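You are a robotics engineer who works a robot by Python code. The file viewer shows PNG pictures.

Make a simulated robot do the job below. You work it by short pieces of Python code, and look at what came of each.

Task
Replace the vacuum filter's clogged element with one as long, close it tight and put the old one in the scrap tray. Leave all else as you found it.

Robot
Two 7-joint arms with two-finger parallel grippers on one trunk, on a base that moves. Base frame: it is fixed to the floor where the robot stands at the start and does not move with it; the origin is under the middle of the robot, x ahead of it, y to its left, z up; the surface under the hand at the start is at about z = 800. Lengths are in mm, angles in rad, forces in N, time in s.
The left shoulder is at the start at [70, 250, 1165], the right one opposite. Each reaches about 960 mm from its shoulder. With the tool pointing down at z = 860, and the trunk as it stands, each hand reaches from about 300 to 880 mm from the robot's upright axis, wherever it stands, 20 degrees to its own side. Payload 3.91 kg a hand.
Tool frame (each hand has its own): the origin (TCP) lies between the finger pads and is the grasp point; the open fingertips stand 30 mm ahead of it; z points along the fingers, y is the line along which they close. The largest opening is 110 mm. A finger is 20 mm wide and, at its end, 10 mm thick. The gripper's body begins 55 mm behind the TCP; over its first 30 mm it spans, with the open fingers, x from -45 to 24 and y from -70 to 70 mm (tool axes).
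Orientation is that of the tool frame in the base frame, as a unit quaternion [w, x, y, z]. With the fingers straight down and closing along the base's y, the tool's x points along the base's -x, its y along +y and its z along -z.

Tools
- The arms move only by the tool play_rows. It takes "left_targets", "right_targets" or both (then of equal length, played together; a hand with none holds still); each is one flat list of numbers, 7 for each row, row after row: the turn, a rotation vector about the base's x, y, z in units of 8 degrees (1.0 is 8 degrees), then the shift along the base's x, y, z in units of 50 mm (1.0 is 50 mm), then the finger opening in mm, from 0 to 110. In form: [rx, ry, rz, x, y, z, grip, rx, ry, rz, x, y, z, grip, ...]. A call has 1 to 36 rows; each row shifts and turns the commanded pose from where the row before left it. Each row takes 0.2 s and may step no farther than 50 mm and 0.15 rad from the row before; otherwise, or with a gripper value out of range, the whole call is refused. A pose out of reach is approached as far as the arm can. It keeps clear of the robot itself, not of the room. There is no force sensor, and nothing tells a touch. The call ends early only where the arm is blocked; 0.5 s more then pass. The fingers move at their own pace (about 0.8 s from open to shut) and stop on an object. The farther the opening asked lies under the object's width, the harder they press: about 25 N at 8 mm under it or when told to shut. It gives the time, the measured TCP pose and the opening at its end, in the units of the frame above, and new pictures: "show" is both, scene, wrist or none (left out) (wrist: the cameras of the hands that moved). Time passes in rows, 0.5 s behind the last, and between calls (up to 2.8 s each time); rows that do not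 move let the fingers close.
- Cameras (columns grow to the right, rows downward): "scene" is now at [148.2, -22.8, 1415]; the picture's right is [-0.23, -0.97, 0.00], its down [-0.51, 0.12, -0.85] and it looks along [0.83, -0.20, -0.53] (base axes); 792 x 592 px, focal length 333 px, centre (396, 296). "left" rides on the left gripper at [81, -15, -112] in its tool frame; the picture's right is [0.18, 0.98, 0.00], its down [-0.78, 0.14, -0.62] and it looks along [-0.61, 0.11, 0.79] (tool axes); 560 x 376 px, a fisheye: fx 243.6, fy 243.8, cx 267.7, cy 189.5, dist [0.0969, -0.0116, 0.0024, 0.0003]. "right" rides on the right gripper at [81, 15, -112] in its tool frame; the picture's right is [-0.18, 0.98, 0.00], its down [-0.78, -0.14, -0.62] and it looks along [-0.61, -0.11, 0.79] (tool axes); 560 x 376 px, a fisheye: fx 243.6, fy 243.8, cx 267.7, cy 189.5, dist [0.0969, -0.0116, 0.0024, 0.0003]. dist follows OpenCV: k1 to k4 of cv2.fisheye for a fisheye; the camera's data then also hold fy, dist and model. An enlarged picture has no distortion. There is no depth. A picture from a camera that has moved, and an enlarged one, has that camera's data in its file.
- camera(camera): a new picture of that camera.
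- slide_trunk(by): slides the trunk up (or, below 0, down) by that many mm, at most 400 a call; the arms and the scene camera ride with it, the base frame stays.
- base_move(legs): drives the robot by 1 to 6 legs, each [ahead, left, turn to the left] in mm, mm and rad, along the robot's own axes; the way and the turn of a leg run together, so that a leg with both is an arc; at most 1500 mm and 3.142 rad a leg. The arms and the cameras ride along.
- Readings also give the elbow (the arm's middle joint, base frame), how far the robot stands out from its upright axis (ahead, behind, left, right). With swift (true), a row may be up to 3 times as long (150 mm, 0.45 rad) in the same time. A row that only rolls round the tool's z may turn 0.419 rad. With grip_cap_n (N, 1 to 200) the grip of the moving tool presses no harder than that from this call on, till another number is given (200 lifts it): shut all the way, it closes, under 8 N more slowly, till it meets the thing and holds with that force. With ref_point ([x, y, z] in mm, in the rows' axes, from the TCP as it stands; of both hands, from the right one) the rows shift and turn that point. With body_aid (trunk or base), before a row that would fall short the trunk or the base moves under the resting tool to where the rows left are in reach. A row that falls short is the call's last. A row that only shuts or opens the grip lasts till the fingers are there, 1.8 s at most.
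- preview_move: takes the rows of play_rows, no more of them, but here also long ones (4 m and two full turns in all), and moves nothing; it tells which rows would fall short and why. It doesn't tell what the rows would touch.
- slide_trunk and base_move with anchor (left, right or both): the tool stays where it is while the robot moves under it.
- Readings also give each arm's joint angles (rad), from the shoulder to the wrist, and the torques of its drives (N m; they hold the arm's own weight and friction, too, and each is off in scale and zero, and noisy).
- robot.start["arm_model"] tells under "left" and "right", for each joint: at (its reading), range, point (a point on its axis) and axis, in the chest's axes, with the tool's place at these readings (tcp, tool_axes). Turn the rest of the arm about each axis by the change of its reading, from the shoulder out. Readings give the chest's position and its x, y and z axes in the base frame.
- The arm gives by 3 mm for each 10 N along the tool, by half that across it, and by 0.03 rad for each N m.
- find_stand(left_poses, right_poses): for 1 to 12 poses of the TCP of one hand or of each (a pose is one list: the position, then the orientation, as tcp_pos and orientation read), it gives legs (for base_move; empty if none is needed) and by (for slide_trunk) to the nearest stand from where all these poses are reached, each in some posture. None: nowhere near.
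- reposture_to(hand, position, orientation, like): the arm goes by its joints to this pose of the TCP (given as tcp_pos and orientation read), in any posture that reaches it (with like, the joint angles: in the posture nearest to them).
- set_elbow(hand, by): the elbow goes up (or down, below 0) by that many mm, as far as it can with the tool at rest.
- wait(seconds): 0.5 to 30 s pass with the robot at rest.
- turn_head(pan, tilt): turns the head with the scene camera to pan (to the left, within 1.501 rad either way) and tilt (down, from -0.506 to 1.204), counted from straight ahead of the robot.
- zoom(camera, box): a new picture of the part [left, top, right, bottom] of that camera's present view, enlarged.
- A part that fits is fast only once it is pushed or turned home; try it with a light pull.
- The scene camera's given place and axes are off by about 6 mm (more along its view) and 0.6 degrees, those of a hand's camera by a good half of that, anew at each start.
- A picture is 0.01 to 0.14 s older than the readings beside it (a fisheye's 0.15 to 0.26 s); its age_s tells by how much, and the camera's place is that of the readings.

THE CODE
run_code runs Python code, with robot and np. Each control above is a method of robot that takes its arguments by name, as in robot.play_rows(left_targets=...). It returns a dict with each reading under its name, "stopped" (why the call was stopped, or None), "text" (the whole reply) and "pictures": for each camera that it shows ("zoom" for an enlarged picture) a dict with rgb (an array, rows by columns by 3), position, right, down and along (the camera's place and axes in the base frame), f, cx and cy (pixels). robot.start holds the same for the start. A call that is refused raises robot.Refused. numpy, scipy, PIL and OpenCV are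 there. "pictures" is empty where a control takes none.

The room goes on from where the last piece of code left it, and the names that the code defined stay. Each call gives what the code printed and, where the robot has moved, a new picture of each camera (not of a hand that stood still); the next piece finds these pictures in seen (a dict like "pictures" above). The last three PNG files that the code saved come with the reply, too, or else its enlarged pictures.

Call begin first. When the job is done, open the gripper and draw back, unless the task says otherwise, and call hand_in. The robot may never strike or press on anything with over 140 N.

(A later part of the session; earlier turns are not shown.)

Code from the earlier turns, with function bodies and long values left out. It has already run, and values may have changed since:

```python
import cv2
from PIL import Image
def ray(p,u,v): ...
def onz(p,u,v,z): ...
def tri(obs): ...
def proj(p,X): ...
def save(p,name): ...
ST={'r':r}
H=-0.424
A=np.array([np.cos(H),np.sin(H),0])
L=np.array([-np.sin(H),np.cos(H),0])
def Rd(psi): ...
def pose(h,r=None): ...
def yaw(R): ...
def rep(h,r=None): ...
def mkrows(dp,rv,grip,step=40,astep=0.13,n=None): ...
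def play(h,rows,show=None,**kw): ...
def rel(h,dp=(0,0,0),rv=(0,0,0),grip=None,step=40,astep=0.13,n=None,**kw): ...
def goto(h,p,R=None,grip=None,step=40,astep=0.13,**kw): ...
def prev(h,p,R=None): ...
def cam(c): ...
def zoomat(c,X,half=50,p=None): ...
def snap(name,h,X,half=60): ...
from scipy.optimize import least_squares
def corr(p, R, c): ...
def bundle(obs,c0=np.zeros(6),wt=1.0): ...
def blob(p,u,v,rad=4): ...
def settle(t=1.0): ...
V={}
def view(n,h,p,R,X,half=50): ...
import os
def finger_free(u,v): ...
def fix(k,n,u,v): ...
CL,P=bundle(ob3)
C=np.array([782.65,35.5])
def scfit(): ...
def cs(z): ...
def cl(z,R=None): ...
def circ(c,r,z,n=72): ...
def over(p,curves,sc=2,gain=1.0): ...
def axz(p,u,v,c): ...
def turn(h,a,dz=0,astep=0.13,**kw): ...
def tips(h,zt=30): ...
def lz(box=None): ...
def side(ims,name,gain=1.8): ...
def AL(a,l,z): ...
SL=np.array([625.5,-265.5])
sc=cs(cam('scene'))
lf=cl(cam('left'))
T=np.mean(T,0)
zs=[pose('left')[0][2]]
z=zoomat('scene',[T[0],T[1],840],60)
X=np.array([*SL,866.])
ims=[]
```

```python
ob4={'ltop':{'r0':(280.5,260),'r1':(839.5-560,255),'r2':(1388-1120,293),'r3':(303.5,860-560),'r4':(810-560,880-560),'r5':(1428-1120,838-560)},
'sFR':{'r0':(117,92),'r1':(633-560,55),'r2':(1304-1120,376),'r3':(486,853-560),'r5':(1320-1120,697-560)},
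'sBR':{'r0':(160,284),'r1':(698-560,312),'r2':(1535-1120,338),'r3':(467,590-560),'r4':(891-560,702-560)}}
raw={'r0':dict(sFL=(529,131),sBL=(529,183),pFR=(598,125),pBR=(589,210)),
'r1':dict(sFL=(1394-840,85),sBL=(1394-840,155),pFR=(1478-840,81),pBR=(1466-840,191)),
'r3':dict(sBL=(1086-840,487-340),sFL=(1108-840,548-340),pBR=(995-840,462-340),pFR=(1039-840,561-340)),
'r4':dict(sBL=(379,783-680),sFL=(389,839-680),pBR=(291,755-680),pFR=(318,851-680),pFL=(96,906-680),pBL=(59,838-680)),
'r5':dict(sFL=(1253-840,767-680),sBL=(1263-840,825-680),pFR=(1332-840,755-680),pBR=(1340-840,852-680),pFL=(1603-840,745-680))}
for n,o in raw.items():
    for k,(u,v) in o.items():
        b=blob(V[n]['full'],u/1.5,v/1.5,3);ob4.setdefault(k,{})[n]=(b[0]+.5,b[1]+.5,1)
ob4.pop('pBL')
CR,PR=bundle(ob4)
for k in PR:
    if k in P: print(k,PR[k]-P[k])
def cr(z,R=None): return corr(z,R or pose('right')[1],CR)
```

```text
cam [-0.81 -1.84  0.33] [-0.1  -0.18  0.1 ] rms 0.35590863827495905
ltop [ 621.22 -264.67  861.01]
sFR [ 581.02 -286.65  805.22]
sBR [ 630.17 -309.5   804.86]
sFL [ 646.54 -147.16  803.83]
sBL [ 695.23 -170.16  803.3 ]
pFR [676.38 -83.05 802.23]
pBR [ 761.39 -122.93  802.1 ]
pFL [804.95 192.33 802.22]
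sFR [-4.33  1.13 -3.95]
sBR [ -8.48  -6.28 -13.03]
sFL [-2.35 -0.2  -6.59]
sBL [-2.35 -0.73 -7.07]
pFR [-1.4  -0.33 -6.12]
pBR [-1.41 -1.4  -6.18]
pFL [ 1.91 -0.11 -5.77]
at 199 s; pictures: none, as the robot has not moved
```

```python
SL=PR['ltop'][:2].copy()
goto('right',[*SL,940],Rd(H),grip=58,step=30);settle(.5);rep('right')
goto('right',[*SL,885],Rd(H),step=20);settle(.5);rep('right')
goto('right',[*SL,858],Rd(H),step=10);settle(1);rep('right')
def rz(box=None): return robot.zoom(camera='right',box=box or [175,70,365,260])['pictures']['zoom']
k0=rz();p,R=pose('right')
cur=[circ(SL,16,861),circ(p,16,861),circ(SL,16,803),tips('right')]
Image.fromarray(over(cr(k0),cur,gain=1.5)).save('b.png')
z=zoomat('scene',[*SL,850],45);Image.fromarray(over(cs(z),cur,gain=1.5)).save('a.png')
```

```text
right t 200.8 p [ 620.5 -266.3  941.3] yaw -0.425 z [    0.     2. -1000.] w 57.8 q [1.325, 0.949, -1.337, 1.782, -1.702, 1.628, -2.327] tq [23.41, 2.1, 8.74, 0.44, 0.14, -0.03, 0.07]  
right t 202.3 p [ 620.5 -262.6  884.5] yaw -0.419 z [    2.    -2. -1000.] w 57.8 q [1.262, 0.937, -1.398, 1.761, -1.768, 1.527, -2.33] tq [22.7, 3.73, 8.44, 1.03, 0.1, -0.06, 0.03]  
right t 204.2 p [ 621.  -265.   857.9] yaw -0.421 z [   -0.    -2. -1000.] w 57.8 q [1.223, 0.93, -1.414, 1.737, -1.798, 1.484, -2.342] tq [22.6, 2.83, 8.07, 1.29, 0.09, -0.1, 0.0]
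at 204 s; pictures: scene, right, b.png, a.png
```

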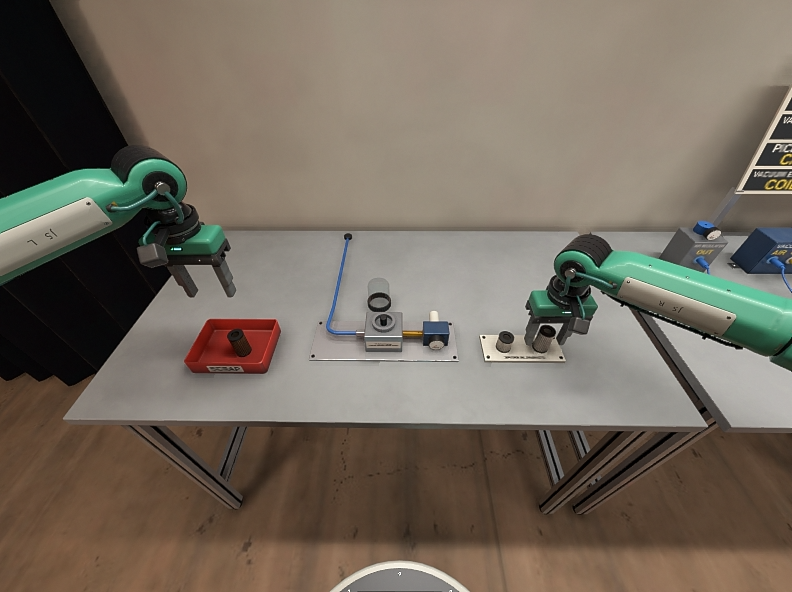

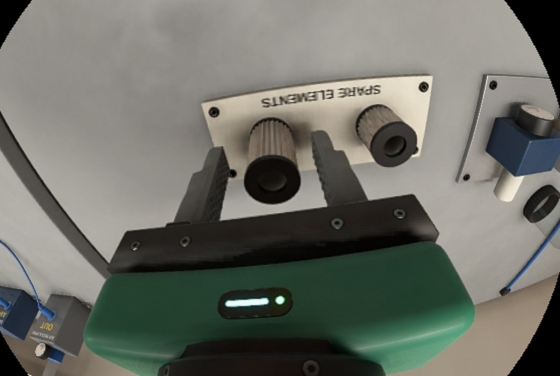

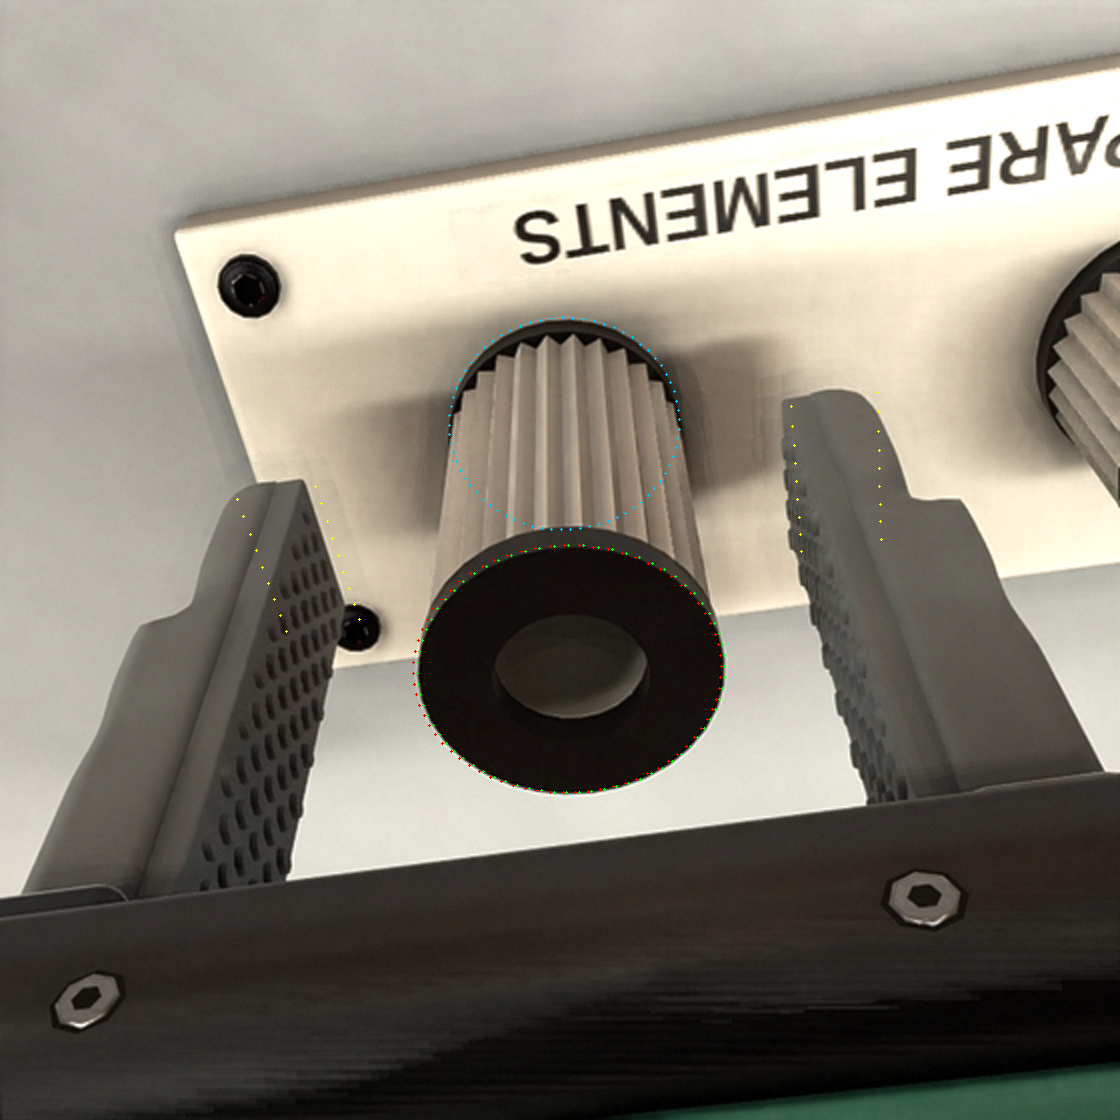

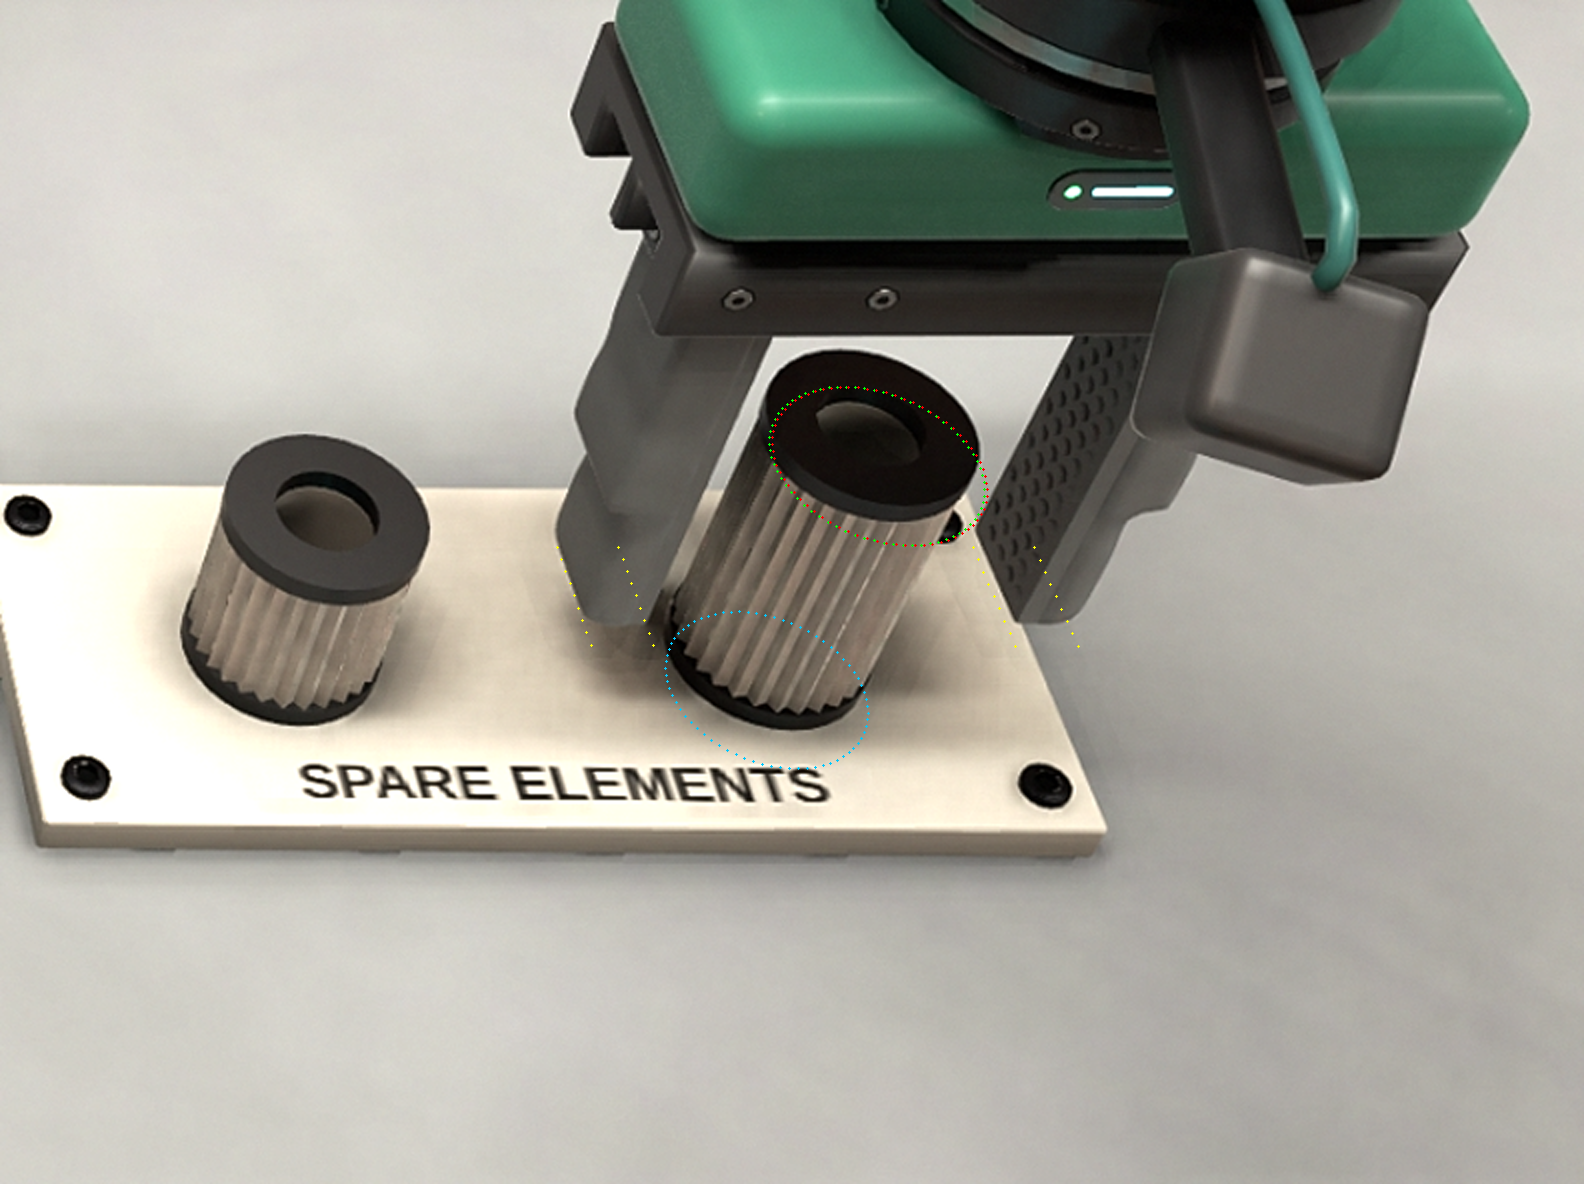

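```python
rel('right',grip=40,grip_cap_n=16);rel('right',grip=0);settle(.7);rep('right');k1=rz();NP=pose('right')
rel('right',(0,0,10),step=3);rep('right')
rel('right',(0,0,30),step=6);rep('right')
rel('right',(0,0,90),step=20);settle(1);rep('right');k2=rz()
side([k0,k1,k2],'m.png',1.4)
```

```text
right t 206.5 p [ 621.1 -264.5  858.3] yaw -0.417 z [   -4.     1. -1000.] w 31.7 q [1.225, 0.929, -1.414, 1.735, -1.794, 1.487, -2.342] tq [23.1, 3.22, 8.31, 0.75, 0.23, -0.02, -0.02]  
right t 207.6 p [ 622.2 -264.6  867.2] yaw -0.417 z [   -4.     1. -1000.] w 31.7 q [1.237, 0.93, -1.407, 1.742, -1.784, 1.504, -2.34] tq [23.14, 3.03, 8.47, 1.59, 0.24, 0.03, 0.03]  
right t 209.1 p [ 621.8 -265.2  898. ] yaw -0.417 z [   -4.     1. -1000.] w 31.7 q [1.278, 0.937, -1.384, 1.759, -1.751, 1.555, -2.335] tq [23.16, 2.6, 8.67, 0.49, 0.14, 0.04, 0.01]  
right t 211.5 p [ 622.2 -265.3  988. ] yaw -0.417 z [   -4.     1. -1000.] w 31.7 q [1.398, 0.942, -1.312, 1.782, -1.646, 1.709, -2.321] tq [23.26, 1.65, 9.04, -0.27, 0.19, -0.08, 0.05]
at 212 s; pictures: scene, right, m.png
```

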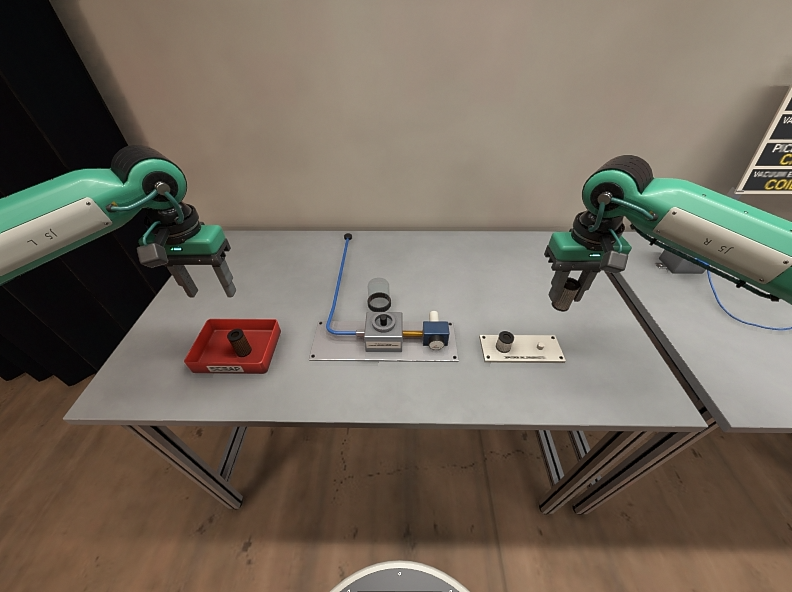

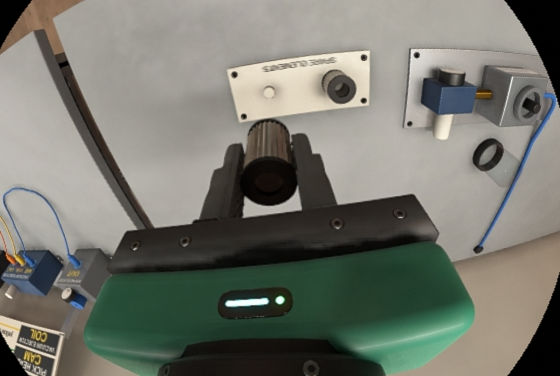

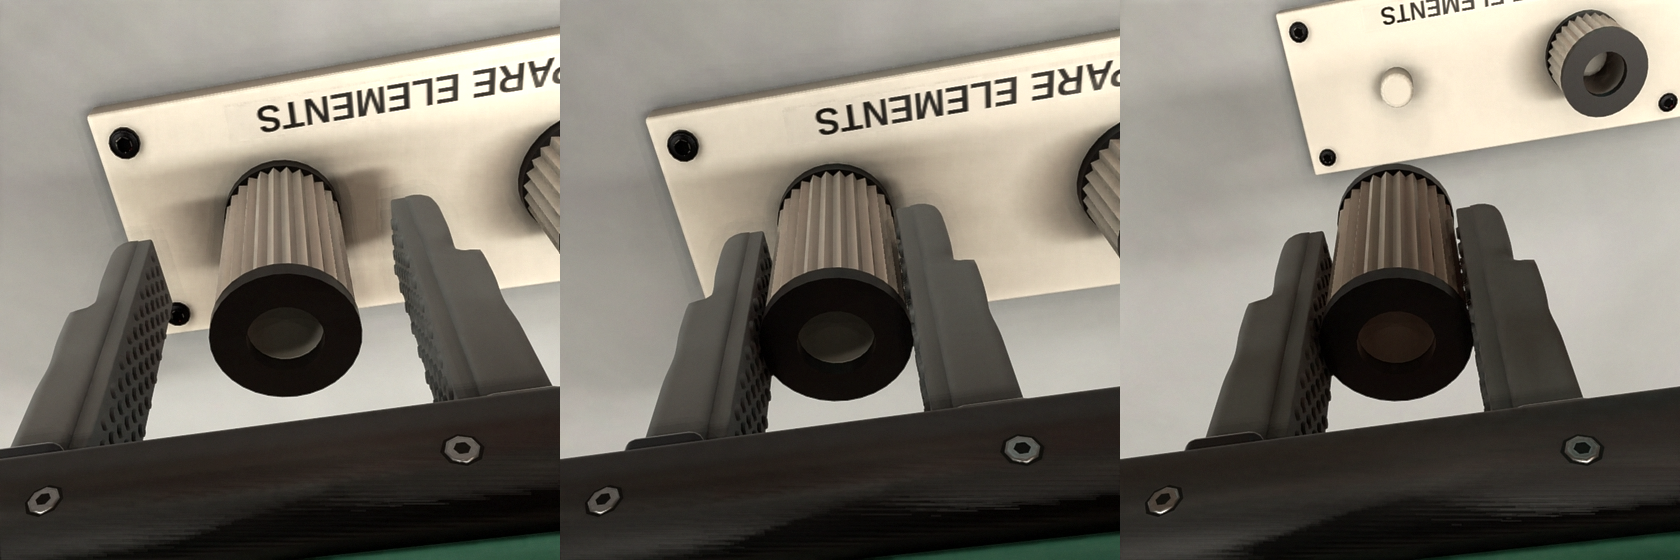

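```python
CRt=np.array([782.8,35.0])
prev('right',[*CRt,910],Rd(H))
goto('right',[*CRt,988],Rd(H),step=30);settle(1);rep('right')
goto('right',[*CRt,975],Rd(H),step=30);settle(1);rep('right')
k3=rz([200,50,340,190]);k3p=pose('right')
cur=[circ(CRt,24,865),circ(CRt,18,865),circ(CRt,7,876)]
Image.fromarray(over(cr(k3),cur,gain=1.5)).save('b.png')
z=zoomat('scene',[*C,915],50);save(z,'a.png')
```

```text
every row is in reach
right t 215.5 p [784.4  34.2 987.2] yaw -0.429 z [    0.     2. -1000.] w 31.7 q [1.459, 0.195, -1.391, 1.443, -1.703, 1.709, -1.906] tq [29.56, -1.14, 7.94, 0.28, 0.18, -0.01, 0.07]  
right t 217.8 p [781.1  33.8 974.8] yaw -0.427 z [   -2.     2. -1000.] w 31.7 q [1.452, 0.201, -1.396, 1.454, -1.707, 1.703, -1.901] tq [29.36, -1.07, 8.41, 0.45, 0.13, -0.07, -0.01]
at 218 s; pictures: scene, right, b.png, a.png
```

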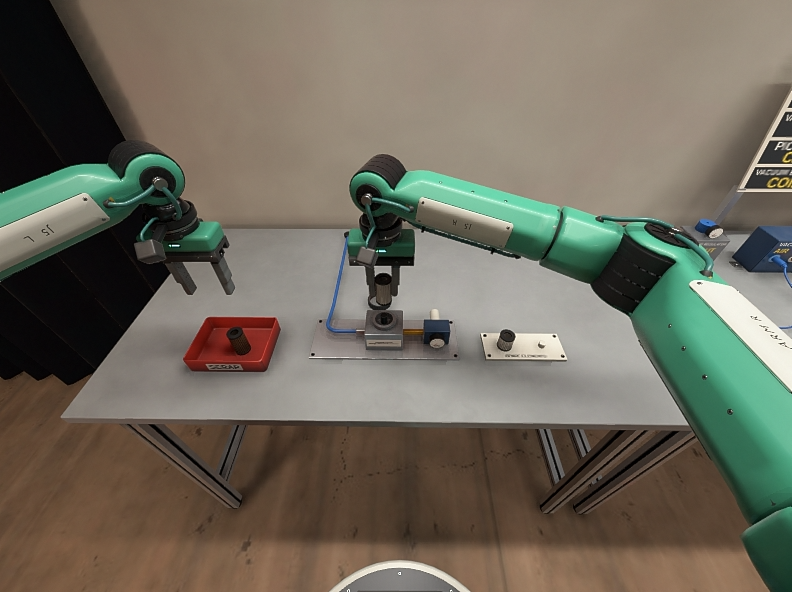

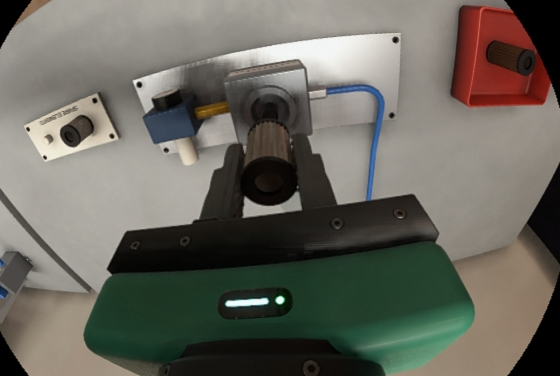

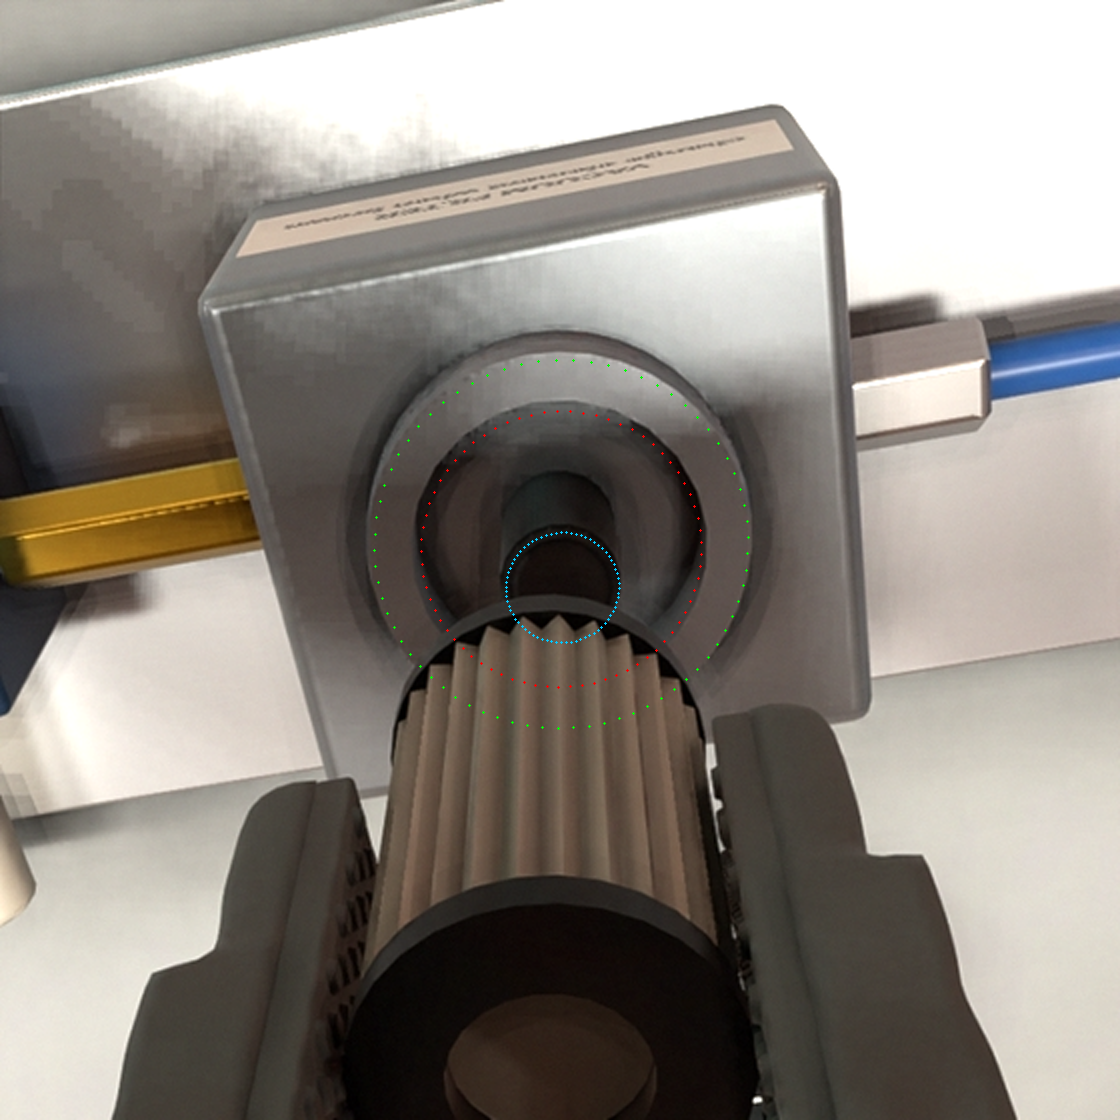

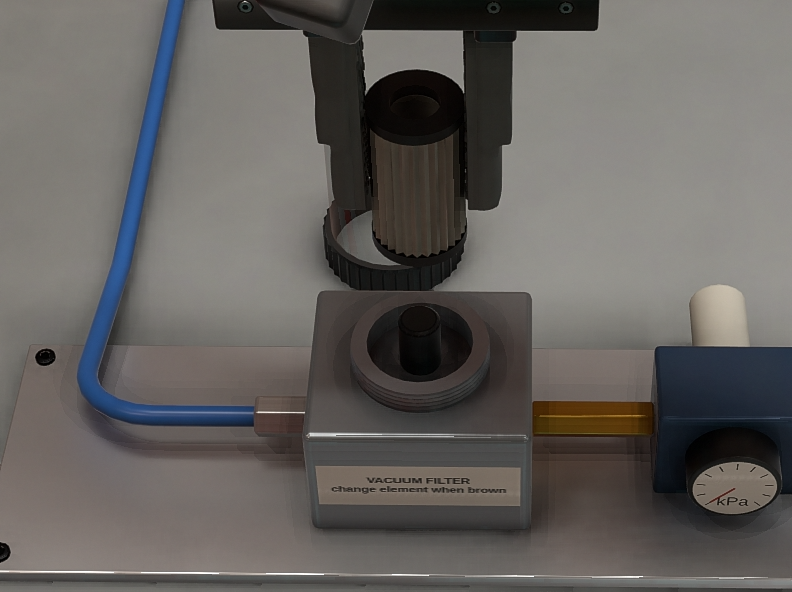

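```python
from scipy.ndimage import map_coordinates,gaussian_filter
def fitc(p,c0,r,angs,sign=0,rng=7,fixz=False,fixr=True,iters=3):
    # angs: degrees about the base's z, 0 = toward the camera
    g=gaussian_filter(np.asarray(p['rgb']).astype(float).mean(2),0.8);g=np.log(g+15)
    c=np.array([*c0,r],float);d=np.array(p['position'])[:2]-c[:2];t=np.arctan2(d[1],d[0])+np.radians(angs)
    def pts(c,dr=0): return proj(p,np.stack([c[0]+(c[3]+dr)*np.cos(t),c[1]+(c[3]+dr)*np.sin(t),c[2]+0*t],1))
    for it in range(iters):
        q=pts(c);tg=proj(p,np.stack([c[0]+c[3]*np.cos(t+.01),c[1]+c[3]*np.sin(t+.01),c[2]+0*t],1))-q
        n=np.stack([tg[:,1],-tg[:,0]],1);n/=np.linalg.norm(n,axis=1)[:,None];n*=np.sign(((pts(c,1)-q)*n).sum(1))[:,None]
        s=np.arange(-rng,rng+.01,.25);xy=q[:,None]+s[None,:,None]*n[:,None]
        pr=map_coordinates(g,[xy[...,1]-.5,xy[...,0]-.5],order=1,mode='nearest');gr=np.gradient(pr,axis=1)
        gr=np.abs(gr) if sign==0 else gr*sign
        e=q+s[gr.argmax(1)][:,None]*n;cc=c.copy()
        def res(x): return np.r_[((pts(x)-e)*n).sum(1),(x[2]-c0[2])*(100 if fixz else 0),(x[3]-r)*(100 if fixr else 0)]
        so=least_squares(res,c,loss='soft_l1',f_scale=.5);c=so.x;rng=max(3,rng*.6)
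    return c,np.median(np.abs(so.fun[:-2]))
q=cr(k3);p,R=k3p
bi=fitc(q,[782,35,865],18.5,np.arange(-115,116,4),sign=1,fixz=True,fixr=False);print('boss inner',bi)
bo=fitc(q,[782,35,865],24.5,np.arange(-115,116,4),fixz=True,fixr=False);print('boss outer',bo)
f=cr(cam('right'));ps={}
for k,uv in dict(pFR=(138,82),pFL=(396,39),pBL=(394,115),pBR=(165,150)).items():
    b=blob(f,*uv,3);ps[k]=onz(f,b[0]+.5,b[1]+.5,802.2);print(k,ps[k],np.round(b))
print(np.mean(list(ps.values()),0),np.linalg.norm(ps['pFR']-ps['pFL']),np.linalg.norm(P['pFR']-P['pFL']))
k4=rz();q4=cr(k4)
et=fitc(q4,p+[0,0,3],16,np.arange(70,291,4),rng=12);print('el top',et,R.inv().apply(et[0][:3]-p))
eb=fitc(q,[*et[0][:2],et[0][2]-58],16,np.arange(-75,76,3),sign=1,rng=12,fixz=True);print('el bottom',eb,R.inv().apply(eb[0][:3]-p))
cur=[circ(c[0],c[0][3],c[0][2]) for c in(bi,bo,et,eb)]
Image.fromarray(over(q,cur,gain=1.5)).save('b.png');Image.fromarray(over(q4,cur,gain=1.5)).save('a.png')
```

```text
boss inner (array([782.28,  35.09, 865.  ,  18.76]), np.float64(0.44699292037487937))
boss outer (array([782.29,  34.89, 865.  ,  24.77]), np.float64(0.9211666727507672))
pFR [675.8  -82.71 802.2 ] [139.  84.]
pFL [803.93 192.81 802.2 ] [395.  39.]
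pBL [889.25 153.3  802.2 ] [391. 115.]
pBR [ 760.43 -122.51  802.2 ] [166. 150.]
[782.35  35.22 802.2 ] 303.847114029513 302.334237107375
el top (array([780.01,  34.  , 979.32,  16.  ]), np.float64(0.3416840300270229)) [ 1.09 -0.26 -4.52]
el bottom (array([781.99,  33.03, 921.32,  16.  ]), np.float64(0.22285588538276863)) [-1.26 -0.41 53.48]
at 218 s; pictures: b.png, a.png
```

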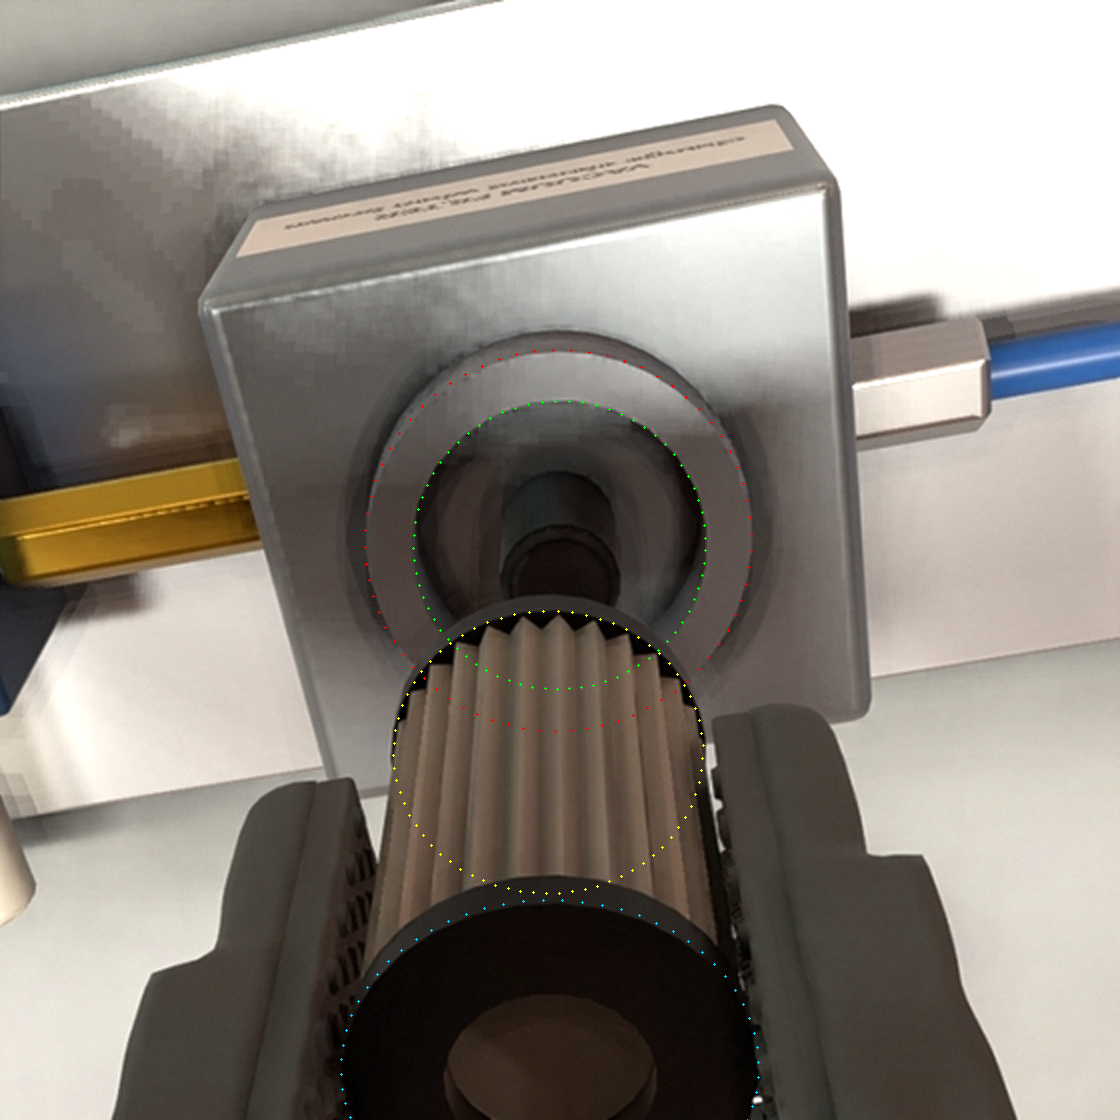

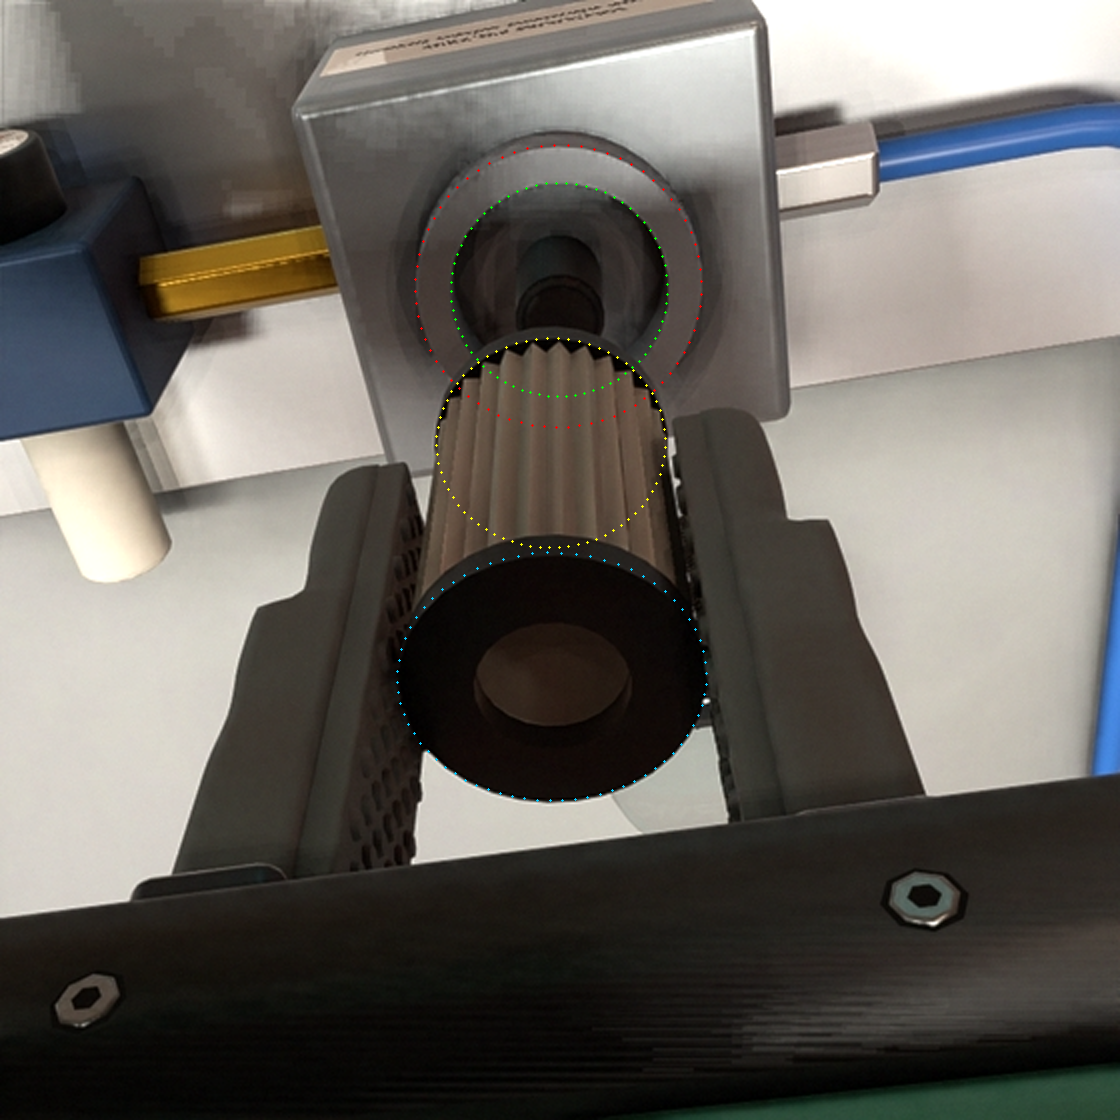

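```python
rel('right',(1.7,1.4,-38),step=10);settle(1);rep('right')
k5=rz([200,60,340,200]);q=cr(k5);p,R=pose('right')
bi=fitc(q,[782.3,35.1,865],18.76,np.arange(-95,96,4),sign=1,fixz=True);print('boss inner',bi)
bo=fitc(q,[782.3,35.1,865],24.77,np.arange(-100,101,4),fixz=True);print('boss outer',bo)
eb=fitc(q,p+R.apply([0.5,-.4,50.5]),16,np.arange(-70,71,3),sign=1,rng=6,fixz=True);print('el cap',eb,R.inv().apply(eb[0][:3]-p))
cur=[circ(c[0],c[0][3],c[0][2]) for c in(bi,bo,eb)]
Image.fromarray(over(q,cur,gain=1.5)).save('b.png')
z=zoomat('scene',[*C,895],36);Image.fromarray(over(z,[],gain=1.7,sc=1.5)).save('a.png')
```

```text
right t 220.0 p [782.7  35.8 938.2] yaw -0.429 z [    0.     2. -1000.] w 31.7 q [1.408, 0.195, -1.429, 1.44, -1.747, 1.653, -1.909] tq [29.5, -1.01, 8.24, 1.26, 0.11, -0.06, 0.05]  
boss inner (array([781.84,  34.99, 865.  ,  18.76]), np.float64(0.2566892453585976))
boss outer (array([782.07,  34.72, 865.  ,  24.77]), np.float64(0.5393490344615081))
el cap (array([782.53,  35.7 , 887.7 ,  16.  ]), np.float64(0.2410609778687768)) [ 0.09 -0.26 50.5 ]
at 220 s; pictures: scene, right, b.png, a.png
```

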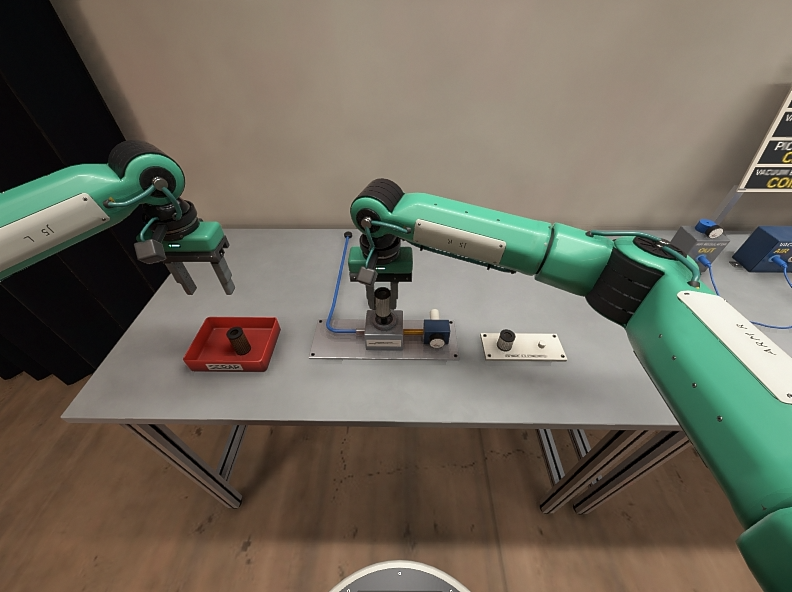

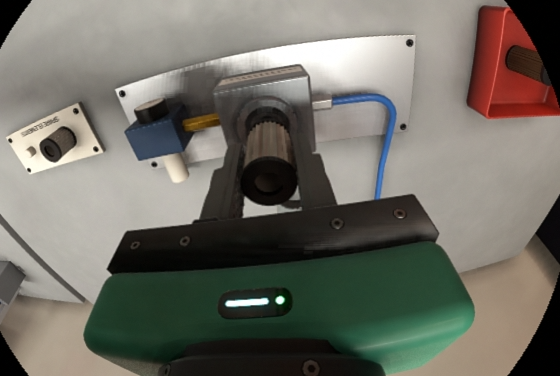

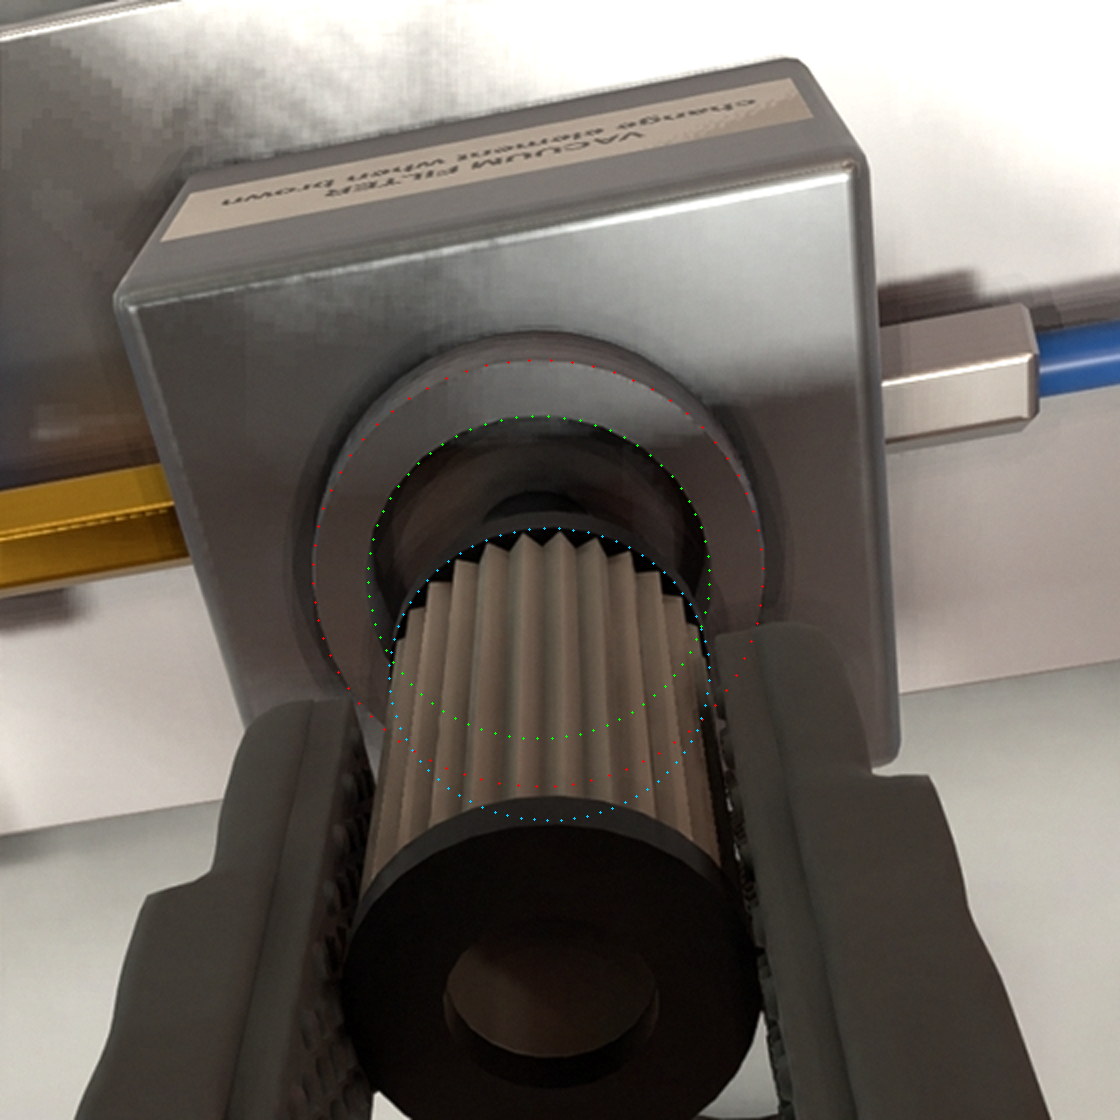

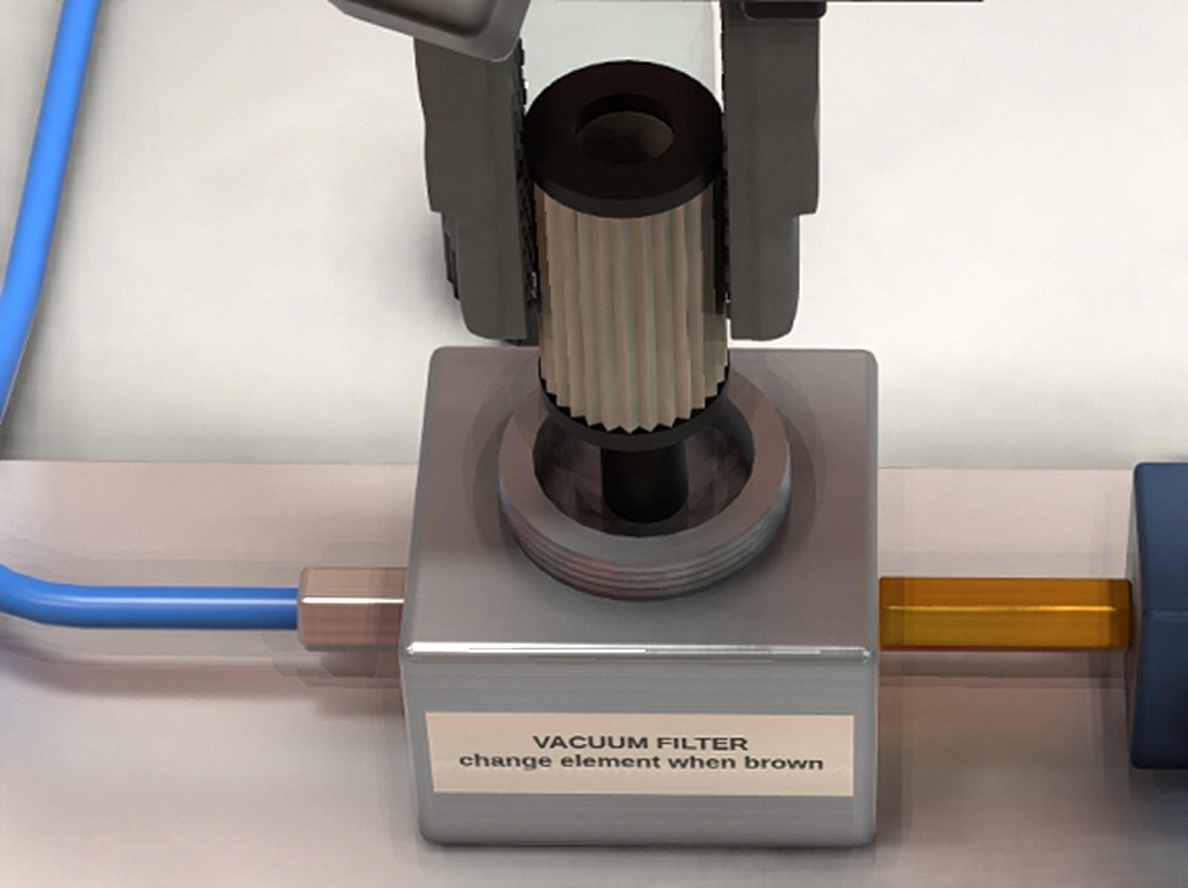

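```python
rel('right',(-0.5,-0.7,-3));rep('right')
for i in range(14):
    rel('right',(0,0,-2));settle(.5);rep('right')
    if ST['r']['right_joint torques'][0]<25.5: break
k6=rz();save(k6,'b.png')
z=zoomat('scene',[*C,895],36);Image.fromarray(over(z,[],gain=1.7,sc=1.5)).save('a.png')
```

```text
right t 220.5 p [783.3  35.7 933.2] yaw -0.427 z [    0.     2. -1000.] w 31.7 q [1.403, 0.199, -1.433, 1.442, -1.749, 1.649, -1.909] tq [29.52, -0.72, 8.33, 1.45, 0.1, -0.08, 0.07]  
right t 221.6 p [783.   36.3 933. ] yaw -0.431 z [   -2.     2. -1000.] w 31.7 q [1.401, 0.199, -1.435, 1.442, -1.751, 1.648, -1.909] tq [29.73, -1.47, 8.54, 1.35, 0.15, -0.02, 0.05]  
right t 222.6 p [782.   37.2 931.1] yaw -0.425 z [    0.     2. -1000.] w 31.7 q [1.4, 0.199, -1.436, 1.442, -1.754, 1.644, -1.909] tq [29.74, -0.72, 8.07, 1.0, 0.05, -0.09, 0.0]  
right t 223.6 p [782.2  36.1 928.3] yaw -0.429 z [    0.     2. -1000.] w 31.7 q [1.396, 0.199, -1.438, 1.44, -1.756, 1.641, -1.909] tq [29.45, -1.0, 8.41, 1.04, 0.09, -0.08, 0.01]  
right t 224.6 p [781.9  36.7 926.8] yaw -0.429 z [   -2.     2. -1000.] w 31.7 q [1.395, 0.199, -1.44, 1.44, -1.758, 1.639, -1.911] tq [29.35, -0.72, 7.75, 1.03, 0.19, -0.01, 0.07]  
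right t 225.6 p [782.9  37.5 924.4] yaw -0.429 z [   -2.     2. -1000.] w 31.7 q [1.393, 0.199, -1.442, 1.44, -1.759, 1.635, -1.911] tq [28.98, -1.42, 8.33, 0.97, 0.09, 0.0, 0.07]  
right t 226.6 p [783.1  35.3 922.6] yaw -0.425 z [   -3.     3. -1000.] w 31.7 q [1.389, 0.199, -1.443, 1.438, -1.761, 1.632, -1.913] tq [29.62, -1.03, 8.81, 0.76, 0.17, -0.07, 0.02]  
right t 227.6 p [781.8  36.1 920.4] yaw -0.427 z [   -3.     5. -1000.] w 31.7 q [1.386, 0.201, -1.445, 1.442, -1.765, 1.63, -1.909] tq [28.91, -1.13, 8.42, 1.49, 0.14, -0.06, 0.06]  
right t 228.6 p [781.   35.2 918.2] yaw -0.427 z [   -2.     2. -1000.] w 31.7 q [1.384, 0.201, -1.447, 1.44, -1.766, 1.628, -1.911] tq [29.46, -1.11, 8.23, 0.89, 0.18, 0.03, 0.01]  
right t 229.6 p [782.3  37.  915.7] yaw -0.427 z [   -3.     3. -1000.] w 31.7 q [1.382, 0.201, -1.449, 1.44, -1.768, 1.625, -1.911] tq [29.01, -0.65, 8.45, 1.27, 0.14, -0.1, -0.03]  
right t 230.6 p [782.8  36.1 915.1] yaw -0.427 z [    0.     2. -1000.] w 31.7 q [1.381, 0.201, -1.45, 1.438, -1.77, 1.623, -1.913] tq [29.51, -1.11, 8.71, 1.44, 0.21, -0.11, 0.05]  
right t 231.7 p [781.6  35.4 911.4] yaw -0.429 z [   -2.     2. -1000.] w 31.7 q [1.377, 0.201, -1.452, 1.438, -1.772, 1.62, -1.913] tq [29.52, -1.34, 8.19, 1.73, 0.15, -0.09, 0.03]  
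right t 232.7 p [781.   36.1 910.1] yaw -0.429 z [   -2.     0. -1000.] w 31.7 q [1.375, 0.199, -1.454, 1.436, -1.773, 1.618, -1.913] tq [29.51, -1.17, 8.02, 1.38, 0.06, 0.0, -0.02]  
right t 233.6 p [782.7  36.  908.9] yaw -0.427 z [   -2.     2. -1000.] w 31.7 q [1.374, 0.199, -1.456, 1.435, -1.775, 1.616, -1.915] tq [27.81, -1.13, 7.85, 0.74, 0.09, -0.06, -0.05]  
right t 234.5 p [782.7  36.  908.9] yaw -0.427 z [   -2.     0. -1000.] w 31.7 q [1.374, 0.199, -1.456, 1.433, -1.773, 1.616, -1.916] tq [25.23, -1.52, 5.89, 0.69, 0.16, -0.25, 0.05]
at 235 s; pictures: scene, right, b.png, a.png
```

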